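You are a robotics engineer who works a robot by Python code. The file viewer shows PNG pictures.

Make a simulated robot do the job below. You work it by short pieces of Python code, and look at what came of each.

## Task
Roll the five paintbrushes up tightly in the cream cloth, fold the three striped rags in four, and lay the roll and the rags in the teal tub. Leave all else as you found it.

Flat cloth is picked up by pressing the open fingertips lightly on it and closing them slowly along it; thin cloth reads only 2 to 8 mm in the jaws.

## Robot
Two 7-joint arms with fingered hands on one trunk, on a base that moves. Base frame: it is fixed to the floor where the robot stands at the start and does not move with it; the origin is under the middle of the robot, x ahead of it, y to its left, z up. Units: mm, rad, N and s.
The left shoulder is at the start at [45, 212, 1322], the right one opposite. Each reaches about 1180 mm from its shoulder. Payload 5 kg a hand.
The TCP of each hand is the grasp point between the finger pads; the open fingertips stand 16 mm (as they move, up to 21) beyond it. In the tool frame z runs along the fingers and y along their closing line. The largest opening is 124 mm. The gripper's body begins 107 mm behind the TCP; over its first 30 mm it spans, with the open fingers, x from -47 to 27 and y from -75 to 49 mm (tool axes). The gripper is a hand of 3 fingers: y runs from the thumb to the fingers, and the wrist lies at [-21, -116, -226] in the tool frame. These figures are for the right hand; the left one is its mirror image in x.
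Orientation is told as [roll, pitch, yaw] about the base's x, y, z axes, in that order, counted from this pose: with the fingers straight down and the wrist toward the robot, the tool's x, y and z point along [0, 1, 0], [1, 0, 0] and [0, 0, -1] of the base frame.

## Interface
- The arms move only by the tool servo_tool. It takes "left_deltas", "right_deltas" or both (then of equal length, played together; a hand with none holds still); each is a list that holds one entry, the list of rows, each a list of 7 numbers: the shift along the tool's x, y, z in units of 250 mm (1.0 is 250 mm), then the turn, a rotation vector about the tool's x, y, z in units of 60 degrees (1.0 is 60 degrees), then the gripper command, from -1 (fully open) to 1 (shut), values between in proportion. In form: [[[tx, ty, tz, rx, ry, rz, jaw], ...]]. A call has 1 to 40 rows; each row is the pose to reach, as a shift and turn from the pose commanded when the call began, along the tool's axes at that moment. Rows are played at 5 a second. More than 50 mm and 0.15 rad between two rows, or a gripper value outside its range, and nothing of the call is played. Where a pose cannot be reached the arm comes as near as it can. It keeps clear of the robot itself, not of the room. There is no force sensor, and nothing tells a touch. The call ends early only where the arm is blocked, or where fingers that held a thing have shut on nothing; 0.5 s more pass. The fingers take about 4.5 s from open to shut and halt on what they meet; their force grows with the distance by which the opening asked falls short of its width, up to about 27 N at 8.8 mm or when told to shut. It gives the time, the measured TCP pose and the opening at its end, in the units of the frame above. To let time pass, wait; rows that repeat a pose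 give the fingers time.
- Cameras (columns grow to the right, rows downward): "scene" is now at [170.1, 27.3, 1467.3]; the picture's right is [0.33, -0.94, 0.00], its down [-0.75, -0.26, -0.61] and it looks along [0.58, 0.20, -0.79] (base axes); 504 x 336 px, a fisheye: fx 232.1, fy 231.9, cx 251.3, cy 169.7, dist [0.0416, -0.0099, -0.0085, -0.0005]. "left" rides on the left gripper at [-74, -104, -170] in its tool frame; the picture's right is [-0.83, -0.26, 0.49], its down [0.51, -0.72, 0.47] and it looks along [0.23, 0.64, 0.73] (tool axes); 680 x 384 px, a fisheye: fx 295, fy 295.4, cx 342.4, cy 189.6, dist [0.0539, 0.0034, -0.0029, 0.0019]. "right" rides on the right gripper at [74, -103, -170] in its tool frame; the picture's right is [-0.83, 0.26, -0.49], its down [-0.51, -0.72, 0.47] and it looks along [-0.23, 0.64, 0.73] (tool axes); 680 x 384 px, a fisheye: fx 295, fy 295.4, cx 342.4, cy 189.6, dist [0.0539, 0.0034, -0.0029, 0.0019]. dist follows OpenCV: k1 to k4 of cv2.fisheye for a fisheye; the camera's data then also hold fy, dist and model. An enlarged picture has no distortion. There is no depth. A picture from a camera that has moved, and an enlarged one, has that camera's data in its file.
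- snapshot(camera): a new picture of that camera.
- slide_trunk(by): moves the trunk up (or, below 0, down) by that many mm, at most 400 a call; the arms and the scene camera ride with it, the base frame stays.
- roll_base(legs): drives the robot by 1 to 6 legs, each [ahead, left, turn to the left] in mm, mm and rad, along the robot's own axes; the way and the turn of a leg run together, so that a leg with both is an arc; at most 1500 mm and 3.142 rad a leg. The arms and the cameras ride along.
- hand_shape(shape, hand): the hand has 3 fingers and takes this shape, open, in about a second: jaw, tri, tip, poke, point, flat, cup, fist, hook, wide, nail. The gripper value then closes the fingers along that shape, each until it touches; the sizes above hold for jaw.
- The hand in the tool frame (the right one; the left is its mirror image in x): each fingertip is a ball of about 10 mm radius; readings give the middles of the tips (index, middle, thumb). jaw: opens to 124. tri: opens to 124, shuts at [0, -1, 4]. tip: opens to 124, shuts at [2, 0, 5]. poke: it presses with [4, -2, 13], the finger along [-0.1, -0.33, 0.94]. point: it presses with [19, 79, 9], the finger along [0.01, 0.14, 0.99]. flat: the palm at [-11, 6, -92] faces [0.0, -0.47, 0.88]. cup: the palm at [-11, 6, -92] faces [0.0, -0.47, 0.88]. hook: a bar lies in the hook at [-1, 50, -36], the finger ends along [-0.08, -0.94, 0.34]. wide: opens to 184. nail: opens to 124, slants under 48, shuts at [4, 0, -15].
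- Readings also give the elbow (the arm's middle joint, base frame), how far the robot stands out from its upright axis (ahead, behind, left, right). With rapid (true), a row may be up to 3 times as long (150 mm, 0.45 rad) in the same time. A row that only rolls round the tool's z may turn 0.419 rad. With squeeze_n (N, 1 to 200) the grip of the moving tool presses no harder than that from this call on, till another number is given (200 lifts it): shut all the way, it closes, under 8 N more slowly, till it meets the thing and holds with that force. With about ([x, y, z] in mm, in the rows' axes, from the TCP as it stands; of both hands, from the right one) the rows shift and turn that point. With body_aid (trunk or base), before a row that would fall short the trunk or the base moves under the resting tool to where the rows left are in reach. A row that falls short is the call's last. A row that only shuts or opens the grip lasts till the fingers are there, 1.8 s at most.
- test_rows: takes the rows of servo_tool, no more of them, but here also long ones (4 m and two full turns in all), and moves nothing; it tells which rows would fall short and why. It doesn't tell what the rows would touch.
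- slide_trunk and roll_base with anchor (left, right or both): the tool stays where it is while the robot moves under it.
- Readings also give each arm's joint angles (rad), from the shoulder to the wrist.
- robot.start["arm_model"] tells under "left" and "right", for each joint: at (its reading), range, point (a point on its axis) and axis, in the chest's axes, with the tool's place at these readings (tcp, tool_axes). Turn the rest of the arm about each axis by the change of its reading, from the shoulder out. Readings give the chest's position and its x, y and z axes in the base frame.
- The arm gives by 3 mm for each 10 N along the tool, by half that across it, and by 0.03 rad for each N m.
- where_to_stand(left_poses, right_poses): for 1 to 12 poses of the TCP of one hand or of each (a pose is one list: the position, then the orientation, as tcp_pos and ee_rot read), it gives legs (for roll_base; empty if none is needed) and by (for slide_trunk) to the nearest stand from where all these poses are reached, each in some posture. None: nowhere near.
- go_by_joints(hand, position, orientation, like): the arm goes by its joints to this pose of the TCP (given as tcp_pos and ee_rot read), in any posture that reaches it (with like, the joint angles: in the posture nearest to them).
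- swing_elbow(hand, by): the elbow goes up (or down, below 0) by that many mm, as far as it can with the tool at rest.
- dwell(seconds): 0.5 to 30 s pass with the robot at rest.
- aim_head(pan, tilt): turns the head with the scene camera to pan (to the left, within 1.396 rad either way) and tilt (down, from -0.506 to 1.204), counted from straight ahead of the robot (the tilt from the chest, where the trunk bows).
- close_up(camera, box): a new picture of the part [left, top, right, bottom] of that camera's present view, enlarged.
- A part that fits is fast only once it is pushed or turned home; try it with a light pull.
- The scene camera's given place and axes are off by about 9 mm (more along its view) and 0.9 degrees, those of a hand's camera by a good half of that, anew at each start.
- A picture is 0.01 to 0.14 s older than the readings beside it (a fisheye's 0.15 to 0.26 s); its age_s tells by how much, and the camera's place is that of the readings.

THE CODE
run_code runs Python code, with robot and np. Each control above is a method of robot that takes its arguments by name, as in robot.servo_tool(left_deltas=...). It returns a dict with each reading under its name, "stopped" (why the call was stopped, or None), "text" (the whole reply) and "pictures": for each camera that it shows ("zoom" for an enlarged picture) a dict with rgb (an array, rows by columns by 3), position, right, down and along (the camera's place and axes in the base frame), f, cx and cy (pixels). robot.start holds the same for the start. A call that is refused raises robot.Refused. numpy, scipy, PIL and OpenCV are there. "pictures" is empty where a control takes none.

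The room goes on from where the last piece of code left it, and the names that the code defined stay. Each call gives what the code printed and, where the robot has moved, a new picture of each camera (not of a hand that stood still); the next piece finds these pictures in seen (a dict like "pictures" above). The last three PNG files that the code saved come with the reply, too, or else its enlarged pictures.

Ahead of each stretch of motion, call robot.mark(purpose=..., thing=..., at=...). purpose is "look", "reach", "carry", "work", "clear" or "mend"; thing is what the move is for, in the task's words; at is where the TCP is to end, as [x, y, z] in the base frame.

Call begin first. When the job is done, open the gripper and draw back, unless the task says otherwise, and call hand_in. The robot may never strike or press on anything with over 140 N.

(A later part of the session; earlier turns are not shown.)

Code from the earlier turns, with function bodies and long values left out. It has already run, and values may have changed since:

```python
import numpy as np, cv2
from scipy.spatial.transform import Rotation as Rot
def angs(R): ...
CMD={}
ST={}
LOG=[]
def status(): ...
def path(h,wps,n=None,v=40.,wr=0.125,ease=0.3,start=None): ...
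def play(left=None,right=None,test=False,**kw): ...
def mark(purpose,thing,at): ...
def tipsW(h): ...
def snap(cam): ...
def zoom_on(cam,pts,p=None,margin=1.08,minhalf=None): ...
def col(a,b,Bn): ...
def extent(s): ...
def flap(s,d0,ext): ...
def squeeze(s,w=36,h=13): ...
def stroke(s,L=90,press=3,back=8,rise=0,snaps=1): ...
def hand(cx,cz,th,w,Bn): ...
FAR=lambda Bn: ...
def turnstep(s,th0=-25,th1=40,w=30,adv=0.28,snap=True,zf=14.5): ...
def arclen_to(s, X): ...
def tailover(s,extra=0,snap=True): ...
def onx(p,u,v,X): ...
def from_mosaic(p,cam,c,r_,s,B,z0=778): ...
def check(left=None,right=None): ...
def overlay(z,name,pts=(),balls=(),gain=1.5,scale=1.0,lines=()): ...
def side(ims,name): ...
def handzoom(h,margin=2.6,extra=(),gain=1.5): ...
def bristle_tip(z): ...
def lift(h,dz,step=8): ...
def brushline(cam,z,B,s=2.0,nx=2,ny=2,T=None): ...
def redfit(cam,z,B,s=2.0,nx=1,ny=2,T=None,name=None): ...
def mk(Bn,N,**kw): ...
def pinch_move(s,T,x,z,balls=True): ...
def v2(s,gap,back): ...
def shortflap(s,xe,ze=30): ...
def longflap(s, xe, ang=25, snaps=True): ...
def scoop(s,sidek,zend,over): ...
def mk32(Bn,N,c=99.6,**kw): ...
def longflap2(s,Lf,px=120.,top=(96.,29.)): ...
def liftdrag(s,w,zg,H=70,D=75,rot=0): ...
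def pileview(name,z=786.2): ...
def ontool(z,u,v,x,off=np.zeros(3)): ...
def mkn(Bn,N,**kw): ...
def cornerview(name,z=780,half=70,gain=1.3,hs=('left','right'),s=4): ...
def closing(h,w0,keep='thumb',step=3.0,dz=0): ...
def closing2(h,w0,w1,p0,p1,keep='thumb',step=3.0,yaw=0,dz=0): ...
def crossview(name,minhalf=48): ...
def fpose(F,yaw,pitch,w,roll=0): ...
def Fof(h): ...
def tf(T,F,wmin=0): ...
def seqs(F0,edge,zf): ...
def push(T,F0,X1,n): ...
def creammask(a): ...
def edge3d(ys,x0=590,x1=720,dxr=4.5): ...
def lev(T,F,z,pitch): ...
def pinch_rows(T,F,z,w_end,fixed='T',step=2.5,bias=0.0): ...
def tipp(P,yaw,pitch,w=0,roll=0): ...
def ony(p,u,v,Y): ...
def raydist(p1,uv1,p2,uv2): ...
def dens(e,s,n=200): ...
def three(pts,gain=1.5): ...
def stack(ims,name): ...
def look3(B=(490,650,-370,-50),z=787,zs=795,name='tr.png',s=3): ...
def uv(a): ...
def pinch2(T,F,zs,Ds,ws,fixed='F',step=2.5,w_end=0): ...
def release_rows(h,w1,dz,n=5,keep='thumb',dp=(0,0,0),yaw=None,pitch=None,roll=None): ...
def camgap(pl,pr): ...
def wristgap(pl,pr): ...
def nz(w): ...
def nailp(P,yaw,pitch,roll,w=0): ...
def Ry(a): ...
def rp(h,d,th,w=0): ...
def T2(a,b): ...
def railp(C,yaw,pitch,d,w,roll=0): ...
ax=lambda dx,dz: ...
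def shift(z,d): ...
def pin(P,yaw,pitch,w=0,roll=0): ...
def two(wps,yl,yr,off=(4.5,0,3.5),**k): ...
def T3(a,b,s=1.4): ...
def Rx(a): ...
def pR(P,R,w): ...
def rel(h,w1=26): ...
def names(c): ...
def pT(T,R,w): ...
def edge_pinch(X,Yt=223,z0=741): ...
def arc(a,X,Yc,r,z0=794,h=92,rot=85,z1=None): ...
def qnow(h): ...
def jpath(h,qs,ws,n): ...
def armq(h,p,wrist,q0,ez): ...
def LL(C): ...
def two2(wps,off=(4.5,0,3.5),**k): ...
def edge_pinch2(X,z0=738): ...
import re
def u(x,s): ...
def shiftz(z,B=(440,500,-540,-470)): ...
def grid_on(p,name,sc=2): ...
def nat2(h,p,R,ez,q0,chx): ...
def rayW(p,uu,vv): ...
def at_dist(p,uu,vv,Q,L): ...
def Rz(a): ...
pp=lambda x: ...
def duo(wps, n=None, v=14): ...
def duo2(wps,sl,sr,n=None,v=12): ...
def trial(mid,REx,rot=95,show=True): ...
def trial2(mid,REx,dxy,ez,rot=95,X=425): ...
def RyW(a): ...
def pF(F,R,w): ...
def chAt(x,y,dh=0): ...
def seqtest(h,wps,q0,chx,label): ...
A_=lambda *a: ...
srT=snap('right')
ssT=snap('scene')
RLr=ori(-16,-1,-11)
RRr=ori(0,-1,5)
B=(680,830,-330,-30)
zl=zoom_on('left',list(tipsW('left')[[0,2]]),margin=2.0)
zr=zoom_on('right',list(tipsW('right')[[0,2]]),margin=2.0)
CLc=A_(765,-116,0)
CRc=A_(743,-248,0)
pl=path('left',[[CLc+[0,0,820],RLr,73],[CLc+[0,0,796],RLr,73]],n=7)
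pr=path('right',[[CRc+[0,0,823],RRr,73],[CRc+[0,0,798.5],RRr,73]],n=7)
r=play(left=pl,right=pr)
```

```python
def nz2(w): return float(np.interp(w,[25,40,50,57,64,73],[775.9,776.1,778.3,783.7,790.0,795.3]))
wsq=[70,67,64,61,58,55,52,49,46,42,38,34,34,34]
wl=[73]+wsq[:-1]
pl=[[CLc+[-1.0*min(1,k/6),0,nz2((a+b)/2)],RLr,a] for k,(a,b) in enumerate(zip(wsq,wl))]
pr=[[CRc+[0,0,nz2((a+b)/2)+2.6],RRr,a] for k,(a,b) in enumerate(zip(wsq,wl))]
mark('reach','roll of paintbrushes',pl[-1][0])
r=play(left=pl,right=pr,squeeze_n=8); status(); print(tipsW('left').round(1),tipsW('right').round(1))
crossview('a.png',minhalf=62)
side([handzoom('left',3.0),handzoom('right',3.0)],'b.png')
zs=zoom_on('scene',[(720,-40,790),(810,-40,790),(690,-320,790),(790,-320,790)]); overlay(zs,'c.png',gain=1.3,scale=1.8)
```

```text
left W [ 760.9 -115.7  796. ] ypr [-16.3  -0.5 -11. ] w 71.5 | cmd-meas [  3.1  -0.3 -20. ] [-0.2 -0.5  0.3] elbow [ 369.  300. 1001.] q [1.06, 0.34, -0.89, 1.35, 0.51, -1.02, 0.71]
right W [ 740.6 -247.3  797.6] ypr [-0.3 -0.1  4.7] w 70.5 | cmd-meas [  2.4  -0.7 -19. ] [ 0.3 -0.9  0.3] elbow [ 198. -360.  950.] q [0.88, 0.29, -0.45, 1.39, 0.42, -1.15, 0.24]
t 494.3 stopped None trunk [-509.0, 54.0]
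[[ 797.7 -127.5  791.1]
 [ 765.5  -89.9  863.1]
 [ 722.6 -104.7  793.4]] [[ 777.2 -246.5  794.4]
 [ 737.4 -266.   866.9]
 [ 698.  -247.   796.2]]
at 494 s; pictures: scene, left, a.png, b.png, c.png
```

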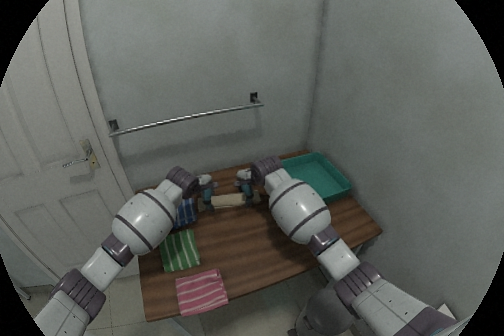

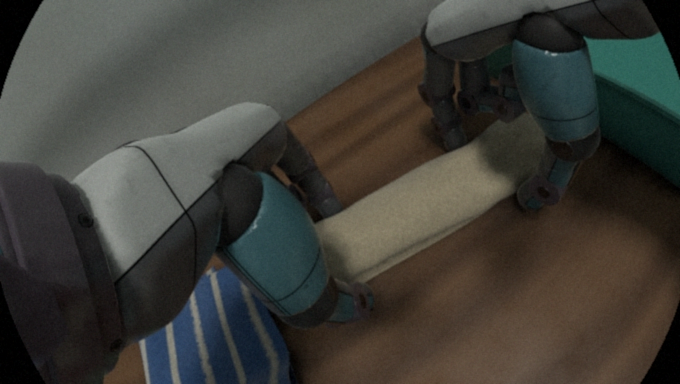

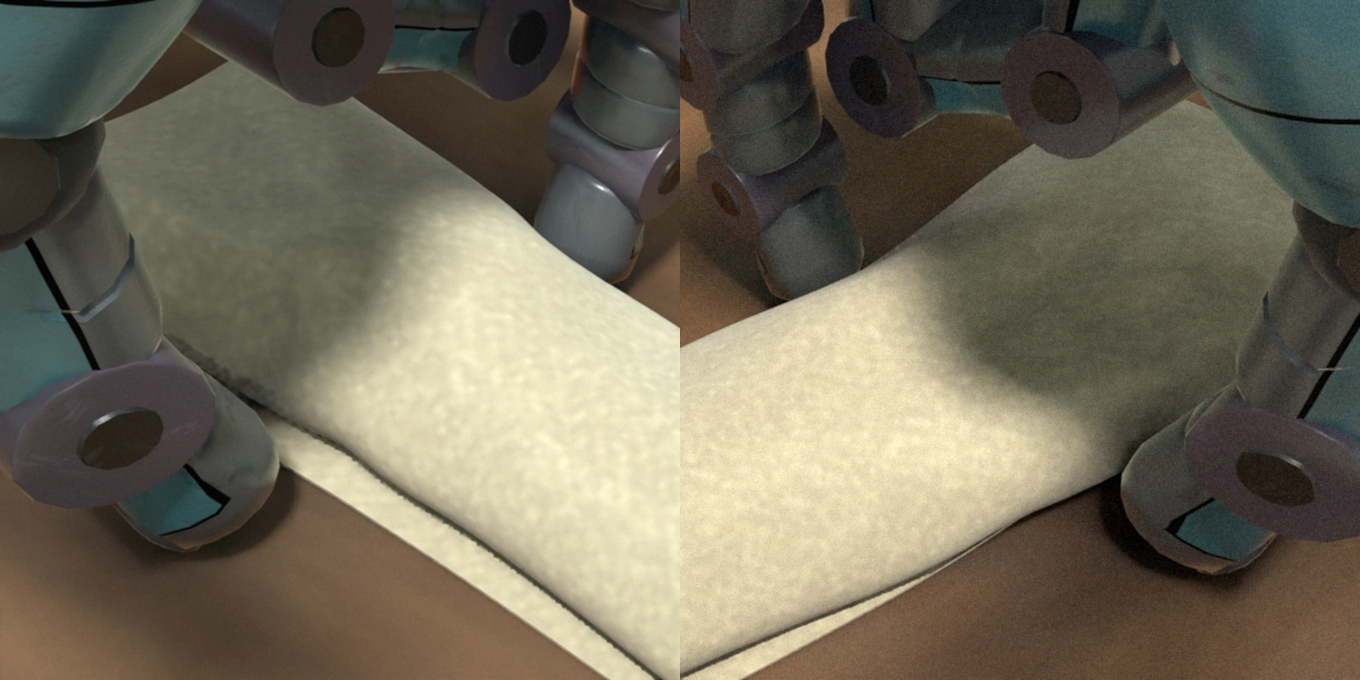

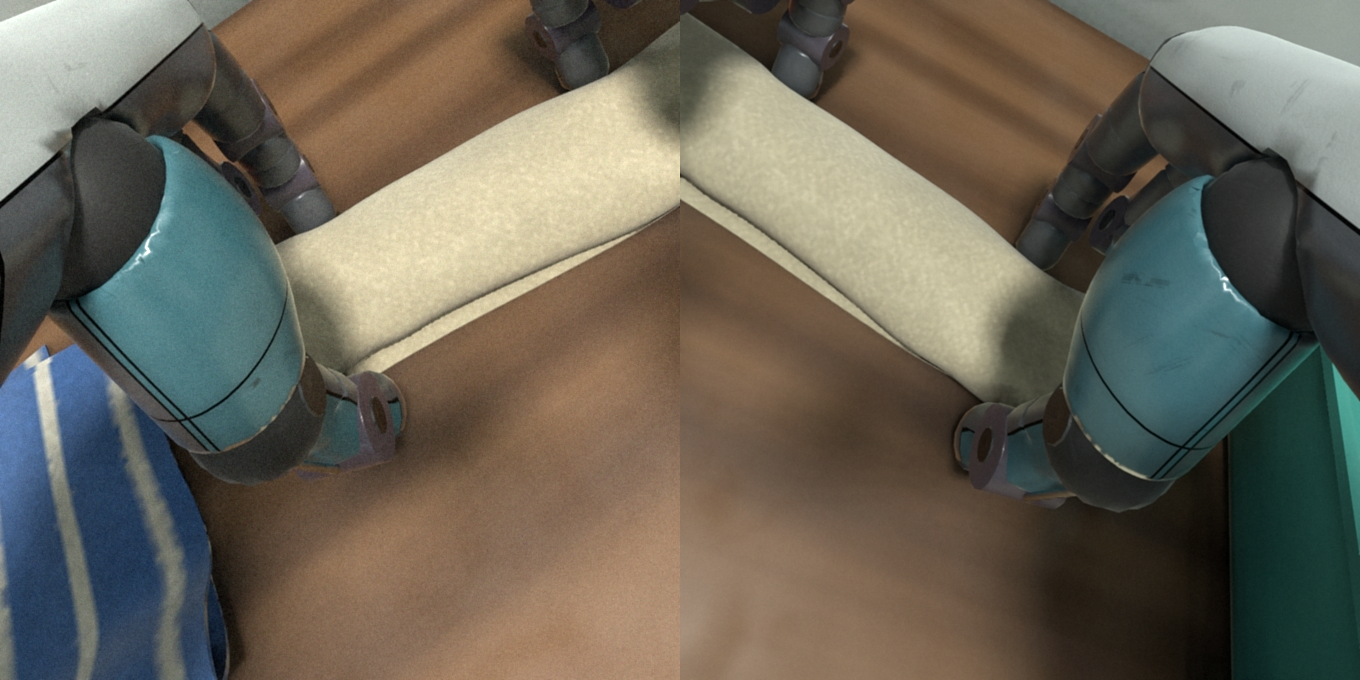

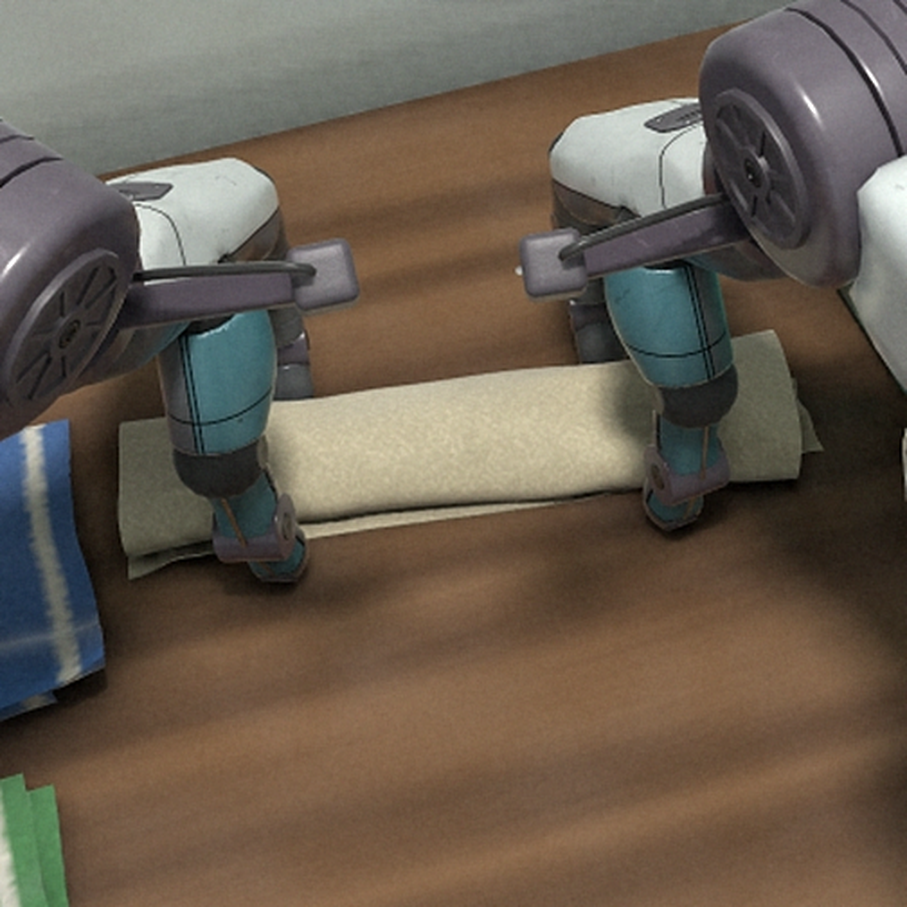

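```python
seqz=[(797.5,70),(797.5,66),(797.0,62),(795.0,60),(792.5,60)]
pl=[[CLc+[-1,0,z],RLr,w] for z,w in seqz]; pr=[[CRc+[-1,0,z+2.3],RRr,w] for z,w in seqz]
mark('mend','roll of paintbrushes',pl[-1][0])
r=play(left=pl,right=pr,squeeze_n=200); status(); print(tipsW('left').round(1),tipsW('right').round(1)); print(ST['left_fingertips'],ST['right_fingertips'])
crossview('a.png',minhalf=62)
```

```text
left W [ 764.5 -115.8  799.7] ypr [-16.1  -1.3 -11.3] w 71.0 | cmd-meas [-0.5 -0.2 -7.2] [0.4 0.2 0.1] elbow [366. 305. 999.] q [1.06, 0.35, -0.89, 1.37, 0.49, -1.02, 0.73]
right W [ 742.  -248.6  795.1] ypr [-0.3 -1.   4.9] w 60.1 | cmd-meas [ 0.   0.6 -0.3] [ 0.1 -0.   0.3] elbow [ 191. -362.  946.] q [0.87, 0.3, -0.45, 1.41, 0.41, -1.13, 0.25]
t 497.6 stopped None trunk [-509.0, 54.0]
[[ 784.1 -124.6  798.4]
 [ 768.2  -89.3  866.7]
 [ 743.9 -112.8  801.1]] [[ 782.6 -248.6  801.4]
 [ 736.2 -266.9  850.8]
 [ 701.3 -248.2  801.6]]
[[-2.6, 21.2, 2.3], [12.8, -2.3, -70.9], [-3.1, -20.6, -1.3]] [[0.8, 40.7, -5.6], [-13.4, -4.7, -57.1], [0.8, -40.6, -7.1]]
at 498 s; pictures: scene, right, left, a.png
```

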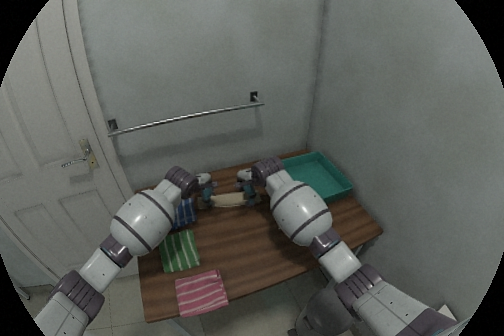

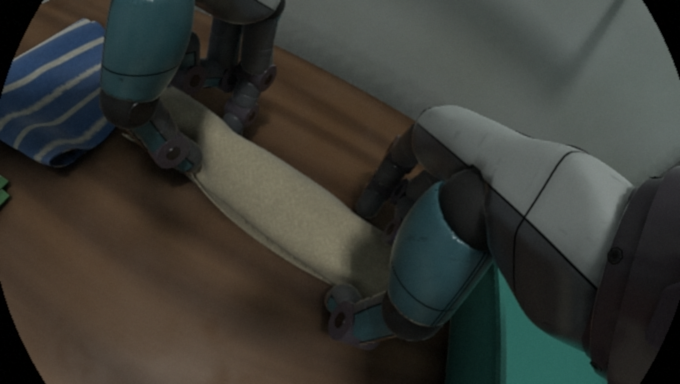

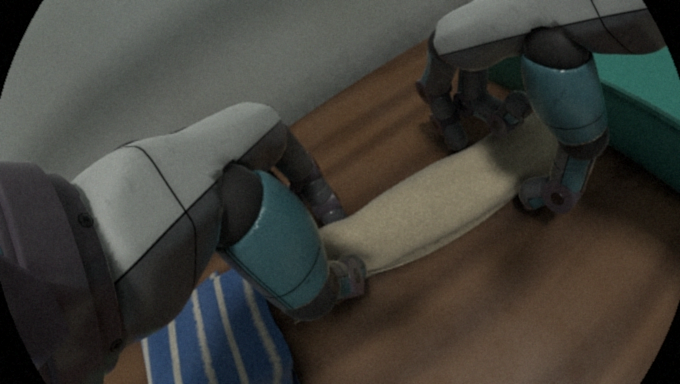

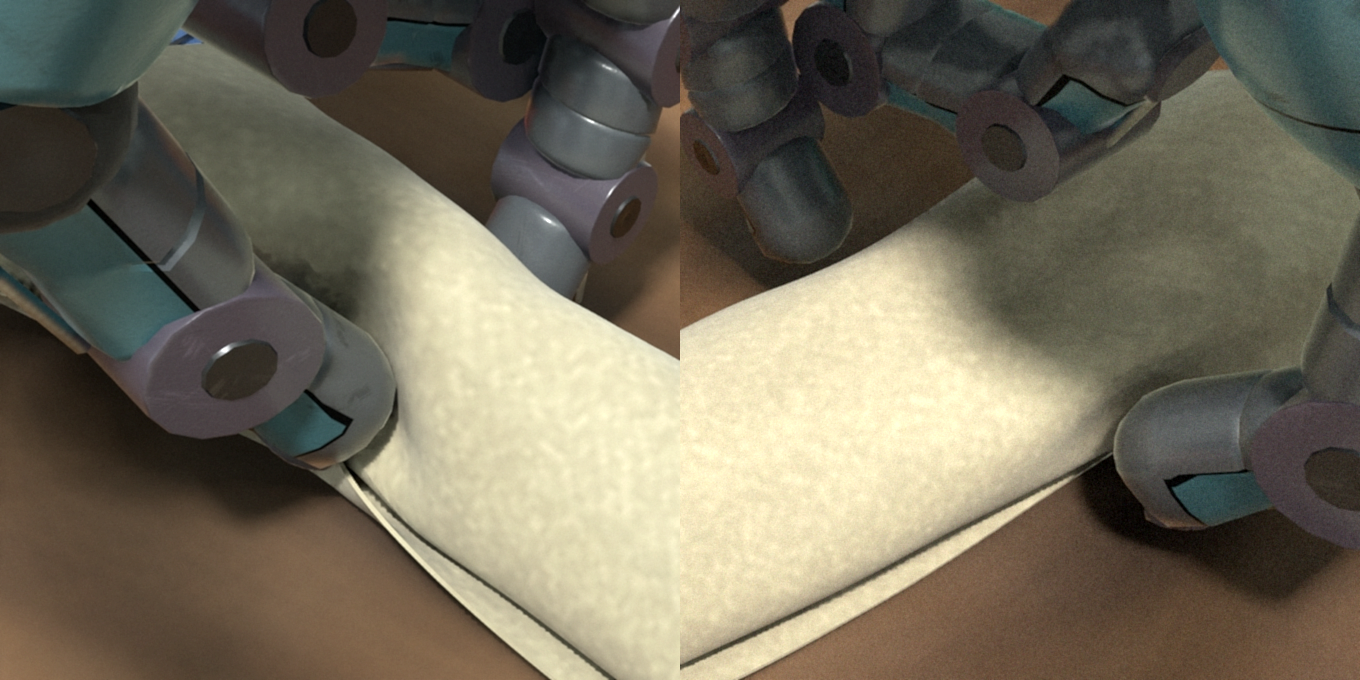

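```python
seqz=[(801,74),(801.5,78),(801.5,78),(801.5,78),(801,70),(800,64),(798,61),(795,60),(792,60)]
pl=[[CLc+[-1,0,z],RLr,w] for z,w in seqz]
r=play(left=pl); status(); print(tipsW('left').round(1),tipsW('right').round(1)); print(ST['left_fingertips'],ST['right_fingertips'])
crossview('a.png',minhalf=62)
zs=zoom_on('scene',[(720,-40,790),(810,-40,790),(690,-320,790),(790,-320,790)]); overlay(zs,'c.png',gain=1.3,scale=1.8)
```

```text
left W [ 764.1 -115.9  792.5] ypr [-16.1  -0.9 -11.1] w 60.0 | cmd-meas [-0.1 -0.1 -0.5] [ 0.1 -0.1  0.1] elbow [ 367.  305. 1001.] q [1.06, 0.35, -0.9, 1.36, 0.5, -1.01, 0.73]
right W [ 742.2 -248.1  793.9] ypr [-0.3 -1.   4.9] w 60.1 | cmd-meas [-0.2  0.1  0.9] [ 0.1 -0.   0.3] elbow [ 191. -361.  946.] q [0.86, 0.3, -0.45, 1.41, 0.41, -1.13, 0.25]
t 501.9 stopped None trunk [-509.0, 54.0]
[[ 801.3 -126.2  797.8]
 [ 766.1  -91.7  845.6]
 [ 725.9 -105.   798.8]] [[ 782.8 -248.   800.2]
 [ 736.5 -266.3  849.6]
 [ 701.5 -247.6  800.4]]
[[-0.5, 38.7, -4.7], [13.1, -3.9, -56.8], [-1.5, -39.6, -6.8]] [[0.8, 40.7, -5.6], [-13.4, -4.7, -57.1], [0.8, -40.6, -7.1]]
at 502 s; pictures: scene, left, a.png, c.png
```

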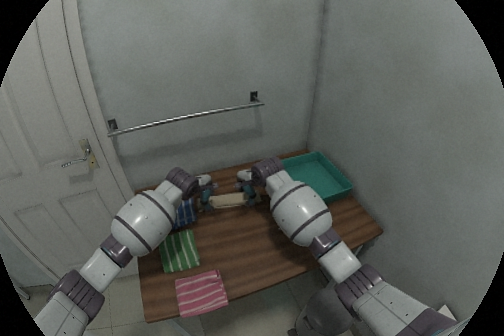

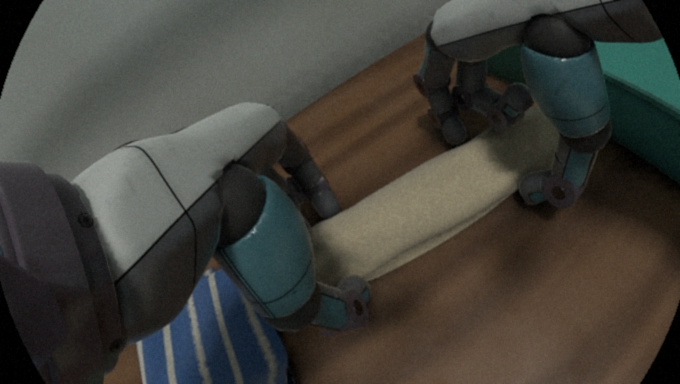

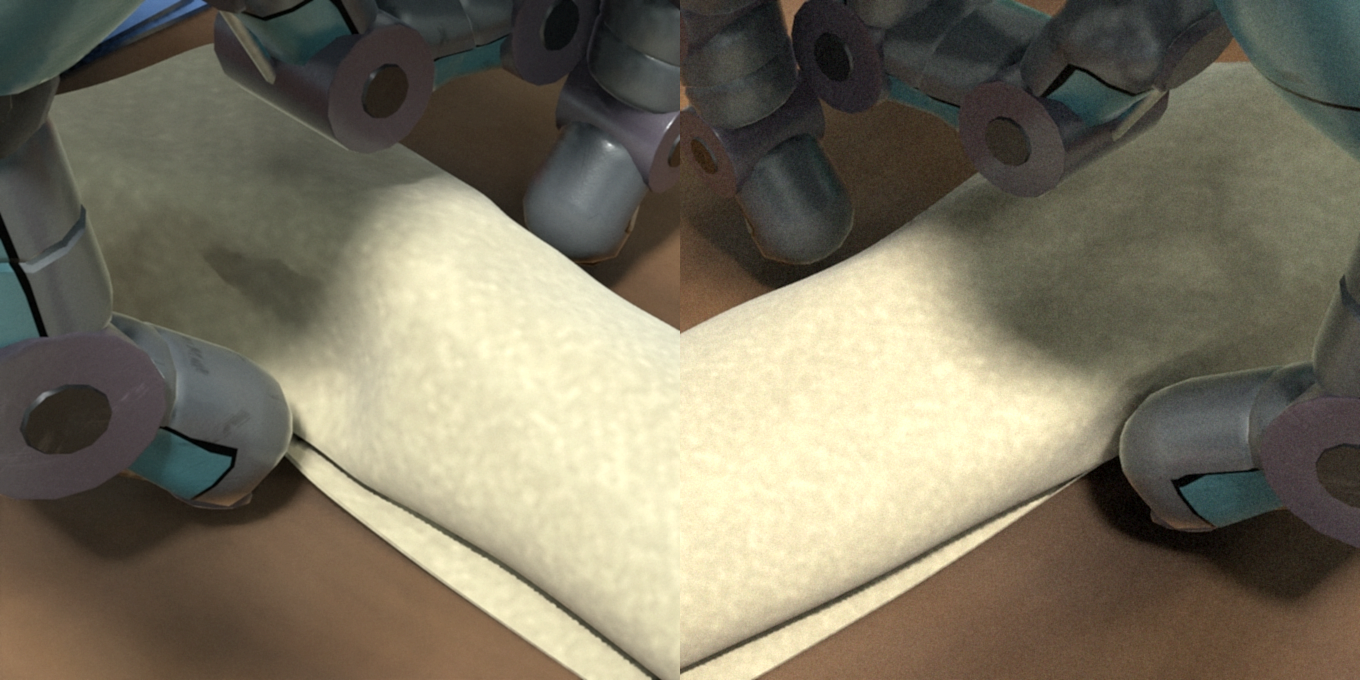

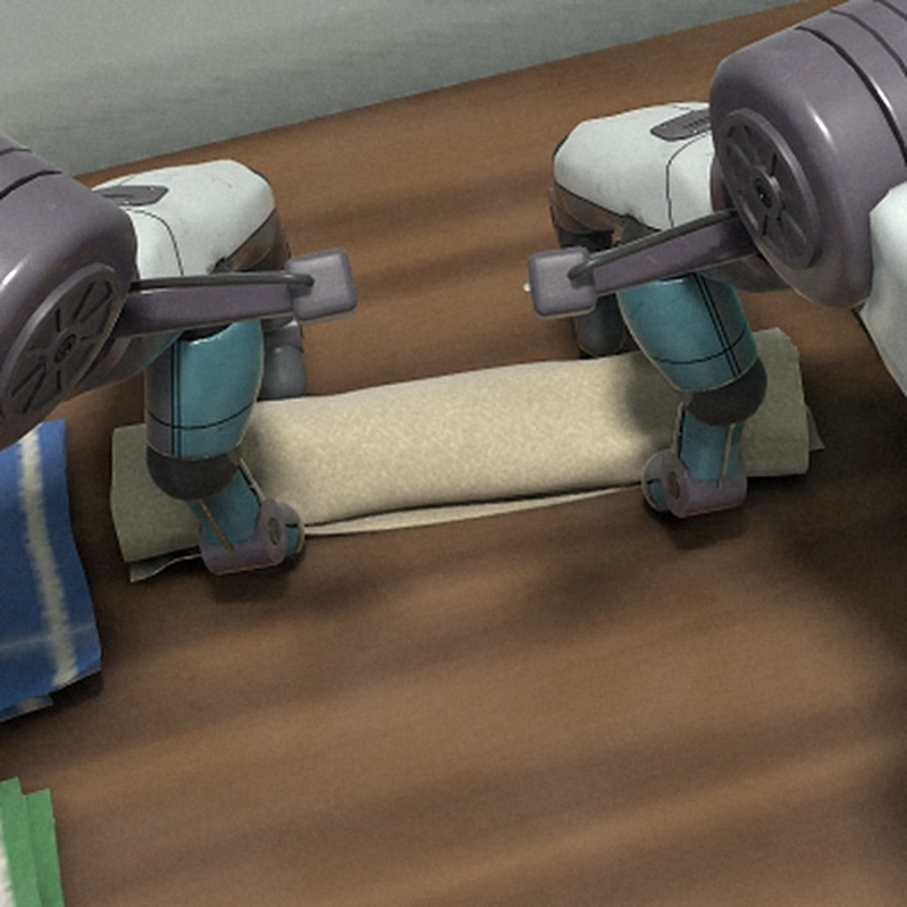

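```python
seqz=[(788.5,60),(787.2,60),(787.0,55),(786,51),(783,48),(779.8,48),(777.6,48),(777.2,48)]
pl=[[CLc+[-1,0,z],RLr,w] for z,w in seqz]; pr=[[CRc+[-2,0,z+2.3],RRr,w] for z,w in seqz]
mark('reach','roll of paintbrushes',pl[-1][0])
r=play(left=pl,right=pr); status(); print(tipsW('left').round(1),tipsW('right').round(1)); print(ST['left_fingertips'],ST['right_fingertips'])
crossview('a.png',minhalf=62)
zs=zoom_on('scene',[(720,-40,790),(810,-40,790),(690,-320,790),(790,-320,790)]); overlay(zs,'c.png',gain=1.3,scale=1.8)
```

```text
left W [ 763.4 -116.3  780.8] ypr [-16.   -1.1 -11.2] w 27.8 | cmd-meas [ 0.6  0.3 -3.6] [ 0.2  0.  -0. ] elbow [363. 301. 996.] q [1.05, 0.34, -0.9, 1.34, 0.48, -0.98, 0.73]
right W [ 741.6 -248.6  782. ] ypr [-0.2 -1.2  5. ] w 29.5 | cmd-meas [-0.6  0.6 -2.5] [0.  0.2 0.2] elbow [ 189. -359.  944.] q [0.85, 0.29, -0.45, 1.39, 0.41, -1.11, 0.24]
t 504.4 stopped None trunk [-509.0, 54.0]
[[ 785.6 -124.1  796.2]
 [ 765.6  -89.9  843. ]
 [ 739.  -109.9  797. ]] [[ 766.4 -245.7  796.6]
 [ 736.4 -268.2  847.8]
 [ 715.6 -245.8  797.2]]
[[-4.3, 23.7, -14.4], [13.4, -4.0, -66.2], [-3.8, -25.0, -16.3]] [[4.2, 25.1, -13.8], [-13.8, -3.7, -67.3], [4.1, -25.7, -15.4]]
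at 506 s; pictures: scene, right, left, a.png, c.png
```

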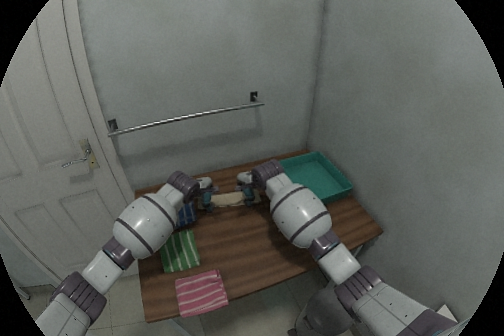

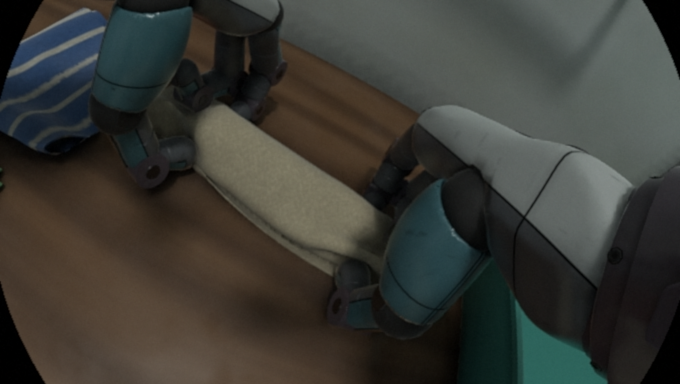

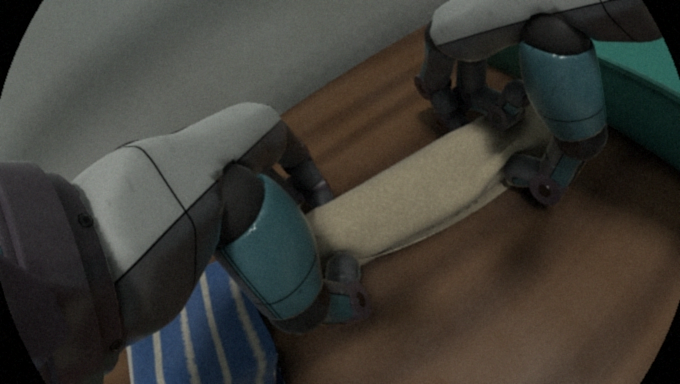

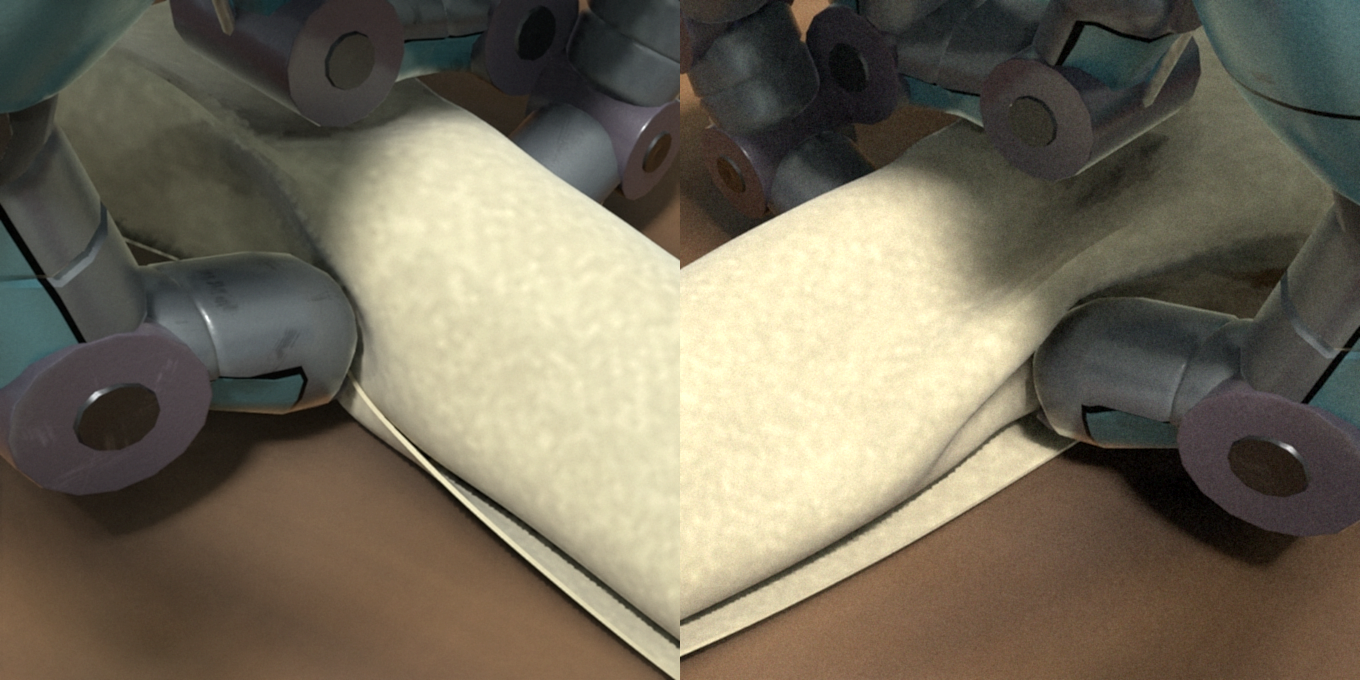

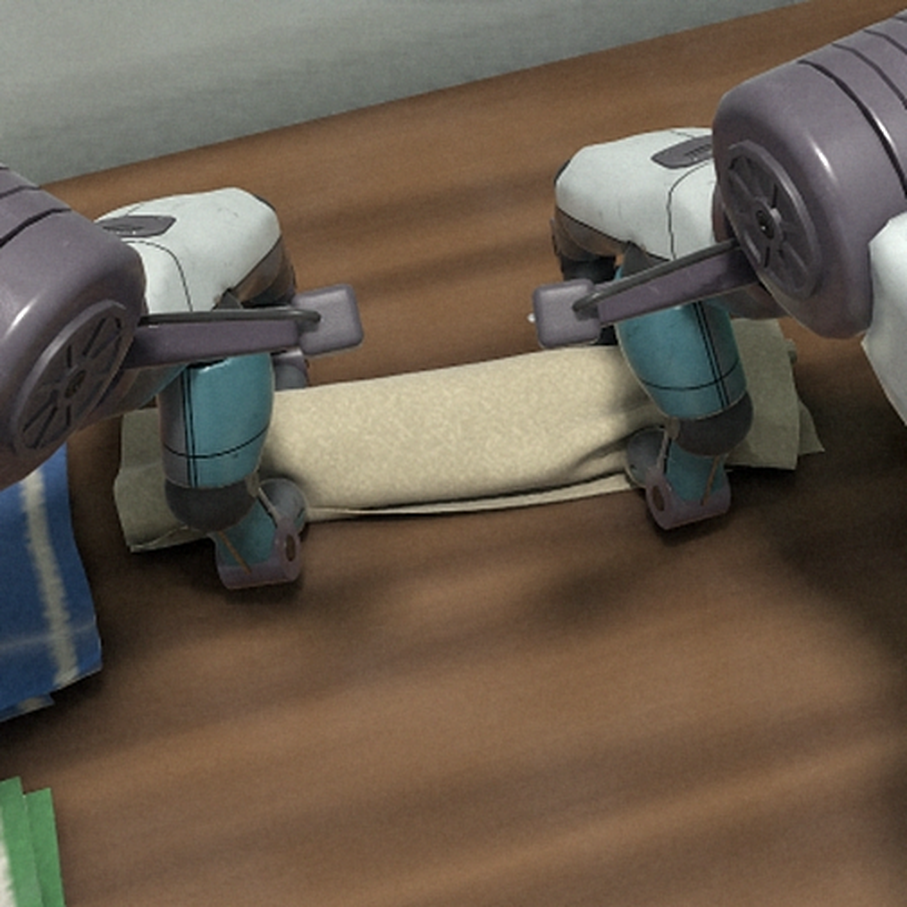

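```python
pl0=CMD['left']; pr0=CMD['right']
dz=np.cumsum([3.5,1.5,1.5,1.5,1.8,1.8,1.8,2,2,2,2,2.5,2.5,3,3.5,4,5,6,6,6,5,4])
pl=[[pl0[0]+[0,0,d],pl0[1],0] for d in dz]; pr=[[pr0[0]+[0,0,d],pr0[1],0] for d in dz]
mark('carry','roll of paintbrushes',pl[-1][0])
r=play(left=pl,right=pr,squeeze_n=10); status(); print(tipsW('left').round(1),tipsW('right').round(1))
crossview('a.png',minhalf=75)
zs=zoom_on('scene',[(720,-40,790),(790,-40,860),(690,-320,790),(770,-320,860)]); overlay(zs,'c.png',gain=1.3,scale=1.8)
```

```text
left W [ 763.7 -115.8  845.9] ypr [-15.9  -0.9 -11.1] w 27.0 | cmd-meas [ 0.3 -0.2  0.2] [ 0.1 -0.1 -0.1] elbow [ 378.  312. 1016.] q [1.1, 0.37, -0.88, 1.44, 0.52, -1.1, 0.75]
right W [ 740.8 -247.9  848.9] ypr [-0.  -1.   4.9] w 29.2 | cmd-meas [ 0.2 -0.1 -0.5] [0.1 0.  0. ] elbow [ 200. -370.  957.] q [0.9, 0.31, -0.43, 1.49, 0.43, -1.24, 0.26]
t 511.2 stopped None trunk [-509.0, 54.0]
[[ 785.9 -124.   861.1]
 [ 766.9  -89.6  912.8]
 [ 739.2 -109.   860.4]] [[ 765.7 -244.9  863.5]
 [ 736.5 -266.5  917.9]
 [ 714.9 -245.1  864.1]]
at 512 s; pictures: scene, right, left, a.png, c.png
```

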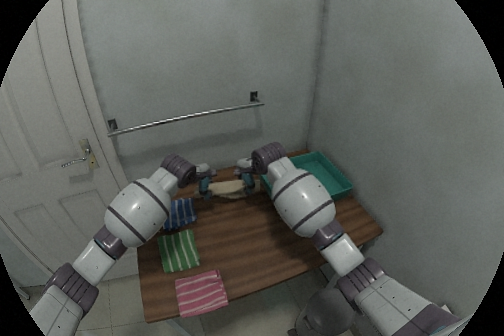

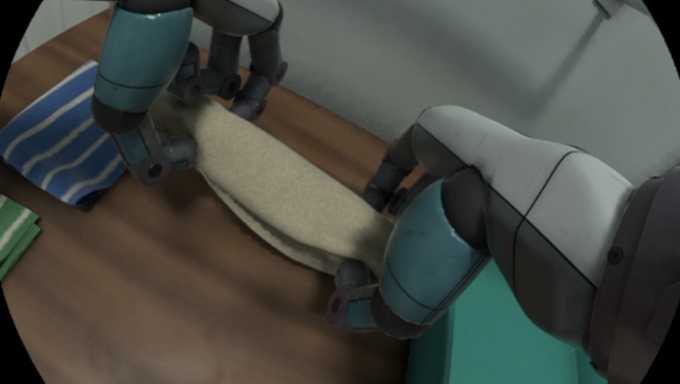

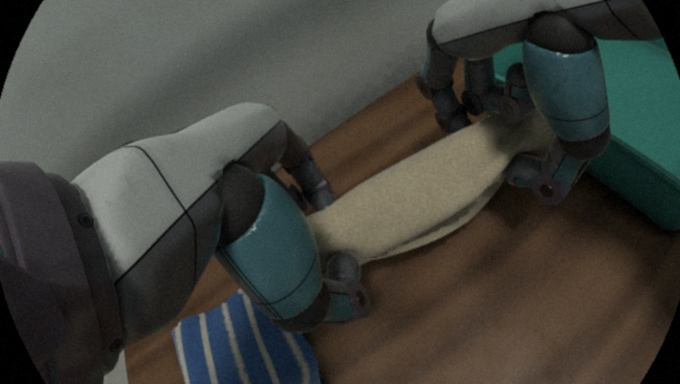

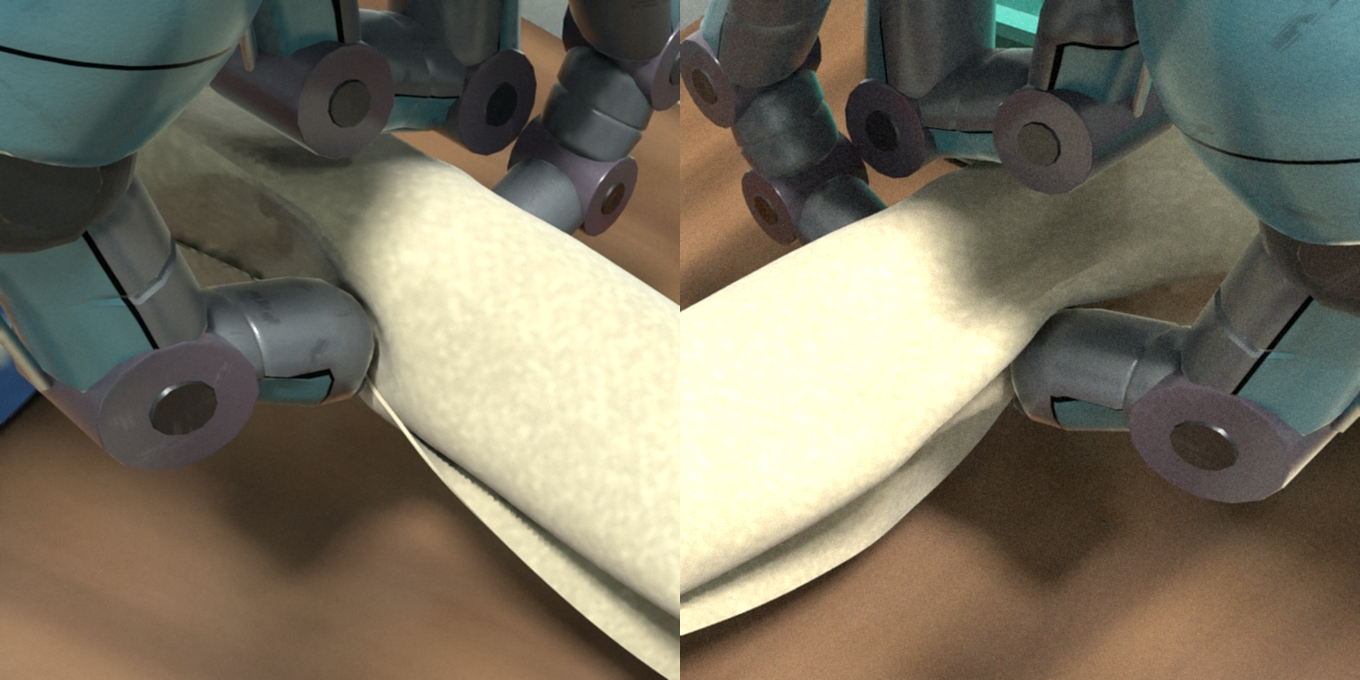

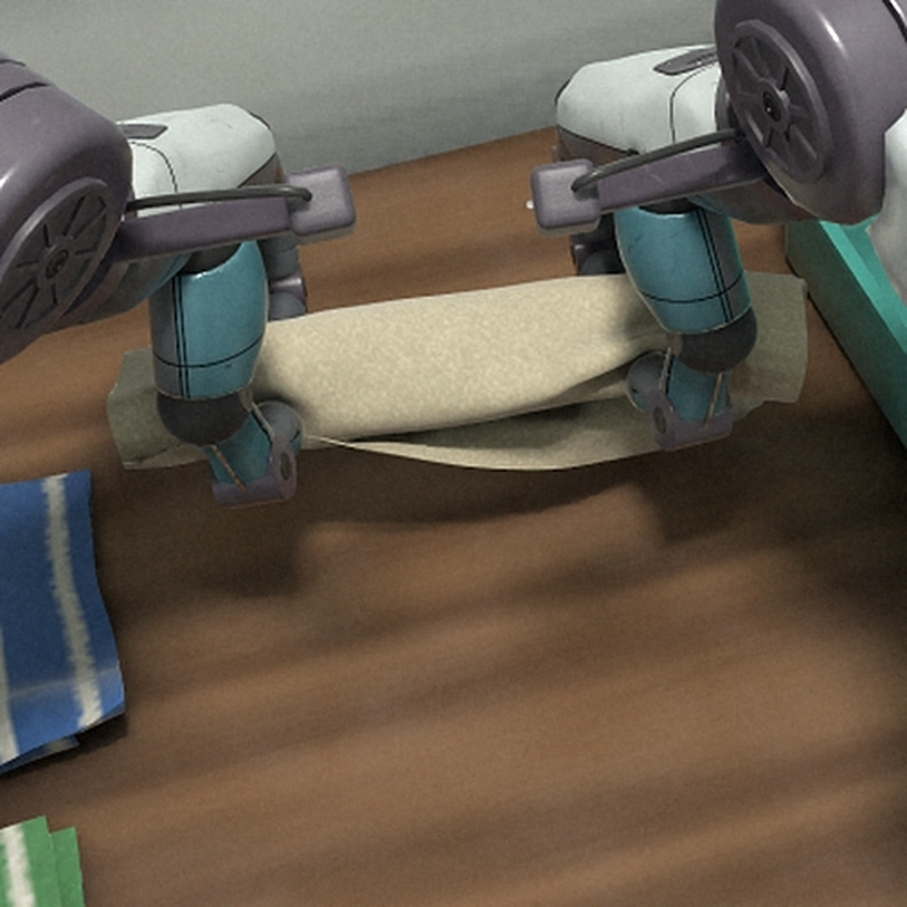

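```python
GL=[CMD['left'][0].copy(),CMD['left'][1].copy()]; GR=[CMD['right'][0].copy(),CMD['right'][1].copy()]
GC=(GL[0]+GR[0])/2; print(GC)
def pair(x,y,z,a,w=0):
    Rr_=Rz(a); c=A_(x,y,z)
    return [c+Rr_@(GL[0]-GC),Rr_@GL[1],w],[c+Rr_@(GR[0]-GC),Rr_@GR[1],w]
def pairpath(keys,n):
    from scipy.interpolate import PchipInterpolator as PI
    K=np.array(keys,float); s=np.concatenate([[0],np.cumsum(np.linalg.norm(np.diff(K[:,:3],axis=0),axis=1))]); s/=s[-1]; f=PI(s,K)
    t=np.linspace(0,1,n+1)[1:]; t=0.35*t+0.65*(3*t**2-2*t**3); P=[pair(*f(x)) for x in t]
    return [p[0] for p in P],[p[1] for p in P]
pl,pr=pairpath([(*GC,0),(746,-200,890,0.5),(715,-330,908,4),(680,-460,900,8.5),(668,-500,862,9.5)],28)
check(pl,pr); print(round(camgap(pl,pr)),pl[-1][0],pr[-1][0],(pr[-1][0]+pr[-1][1]@[-21,-116,-226.]).round())
t=play(left=pl,right=pr,test=True)
```

```text
[ 752.5 -182.   847.2]
left rows 28 err 0.3 0.0 elbow min [ 366.   43. 1017.] max [ 399.  312. 1045.] end [ 366.   43. 1044.] margin [1.75, 0.21, 1.52, 1.02, 2.34, 0.69, 1.83]
right rows 28 err 0.2 0.001 elbow min [ 134. -511.  958.] max [ 205. -372. 1020.] end [ 134. -511. 1018.] margin [2.04, 0.72, 2.14, 0.96, 1.88, 0.69, 2.62]
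66 [ 668.4 -433.   860.9] [ 667.6 -567.   863.2] [ 556. -627. 1084.]
TEST every row is in reach
left fingertips at the last pose, as now bent (base frame): [[955.0, 403.0, 876.0], [931.0, 371.0, 928.0], [960.0, 355.0, 876.0]]
right fingertips at the last pose, as now bent (base frame): [[1072.0, 436.0, 878.0], [1105.0, 419.0, 933.0], [1094.0, 390.0, 878.0]]
at 516 s; pictures: scene
```

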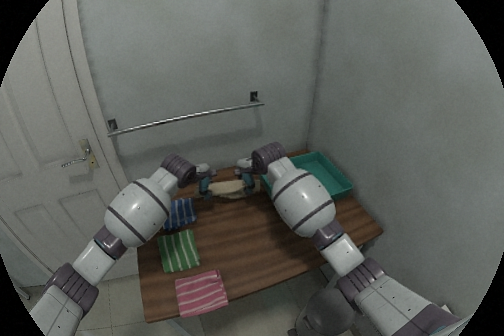

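```python
z1=zoom_on('scene',[(990,-720,900),(990,-720,1300)],margin=1.3); z2=zoom_on('right',[(990,-720,950),(990,-720,1150)],margin=2.0)
ims=[]
for zz in (z1,z2,srT,ssT):
    ims.append(overlay(zz,None,gain=1.6,pts=[(992,y,z) for y in (-700,-740,-780) for z in (900,1000,1100)]))
side(ims[:2],'a.png'); side(ims[2:],'b.png')
```

```text
at 520 s; pictures: a.png, b.png
```

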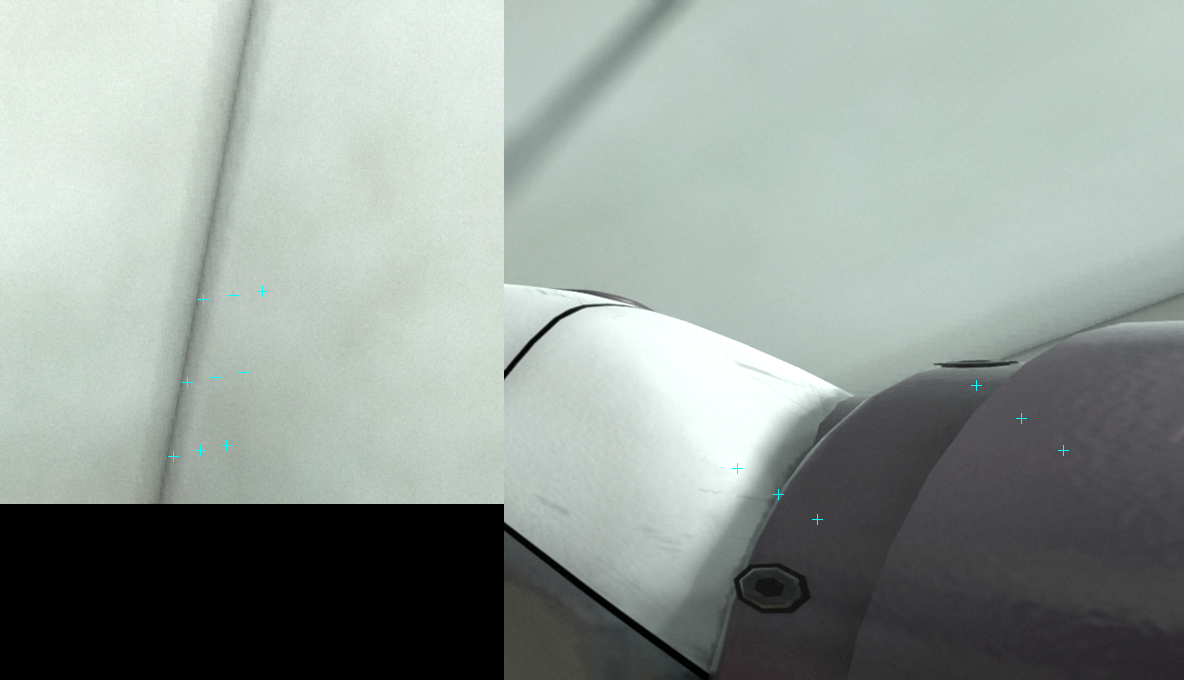

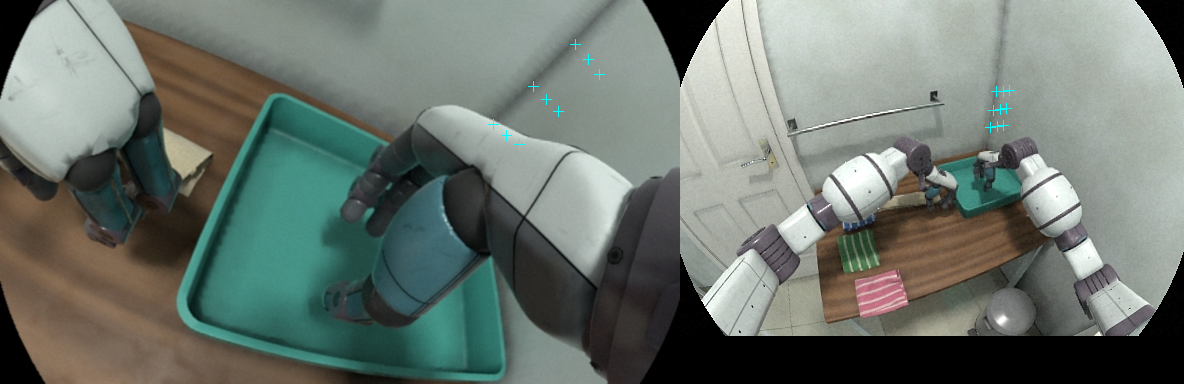

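```python
def pair(x,y,z,a,ro=0,w=0):
    Rr_=Rz(a); c=A_(x,y,z); out=[]
    for G in (GL,GR):
        P=G[0]+G[1]@[0,0,-15.]; R2=G[1]@Rot.from_euler('y',ro,degrees=True).as_matrix()
        out.append([c+Rr_@(P-R2@[0,0,-15.]-GC),Rr_@R2,w])
    return out
print(np.round(angs(pair(*GC,0,-6)[1][1])))
pl,pr=pairpath([(*GC,0,0),(746,-200,890,0.5,-0.5),(715,-330,908,3.5,-3),(680,-458,900,7,-5.5),(670,-497,864,8,-6)],28)
check(pl,pr); wr_=(pr[-1][0]+pr[-1][1]@[-21,-116,-226.]); print(round(camgap(pl,pr)),pl[-1][0],pr[-1][0],wr_.round())
assert wr_[1]>-605 and camgap(pl,pr)>55
mark('carry','roll of paintbrushes',pl[-1][0])
r=play(left=pl,right=pr); status(); print(tipsW('left').round(1),tipsW('right').round(1))
crossview('a.png',minhalf=85)
zs=zoom_on('scene',[(600,-350,790),(760,-350,860),(600,-680,790),(760,-680,860)]); overlay(zs,'c.png',gain=1.3,scale=1.8)
```

```text
[-0. -1. -1.]
left rows 28 err 0.3 0.0 elbow min [ 364.   63. 1017.] max [ 396.  312. 1031.] end [ 364.   63. 1030.] margin [1.79, 0.25, 1.56, 1.02, 2.34, 0.76, 1.84]
right rows 28 err 0.3 0.0 elbow min [ 123. -515.  958.] max [ 205. -372. 1017.] end [ 123. -515. 1015.] margin [2.01, 0.72, 2.14, 0.95, 1.99, 0.69, 2.7]
66 [ 672.  -431.5  863.2] [ 668.  -565.5  865.1] [ 552. -599. 1089.]
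left W [ 672.  -432.   863.6] ypr [ -8.  -1. -17.] w 23.2 | cmd-meas [-0.   0.4 -0.4] [-0. -0. -0.] elbow [ 411.   86. 1081.] q [1.33, -0.08, -1.28, 1.12, 0.39, -1.1, 1.36]
right W [ 668.3 -565.2  865.8] ypr [ 7.8 -0.9 -0.9] w 25.3 | cmd-meas [-0.3 -0.3 -0.7] [-0.1 -0.2  0.2] elbow [ 123. -516. 1017.] q [0.86, 0.67, -0.23, 1.34, 0.88, -1.16, -0.29]
t 525.9 stopped None trunk [-509.0, 54.0]
[[ 688.2 -435.7  880.8]
 [ 672.5 -398.9  927.5]
 [ 654.3 -427.2  881.2]] [[ 685.3 -557.6  883.1]
 [ 665.8 -577.2  936.3]
 [ 650.3 -563.1  883.9]]
at 527 s; pictures: scene, right, left, a.png, c.png
```

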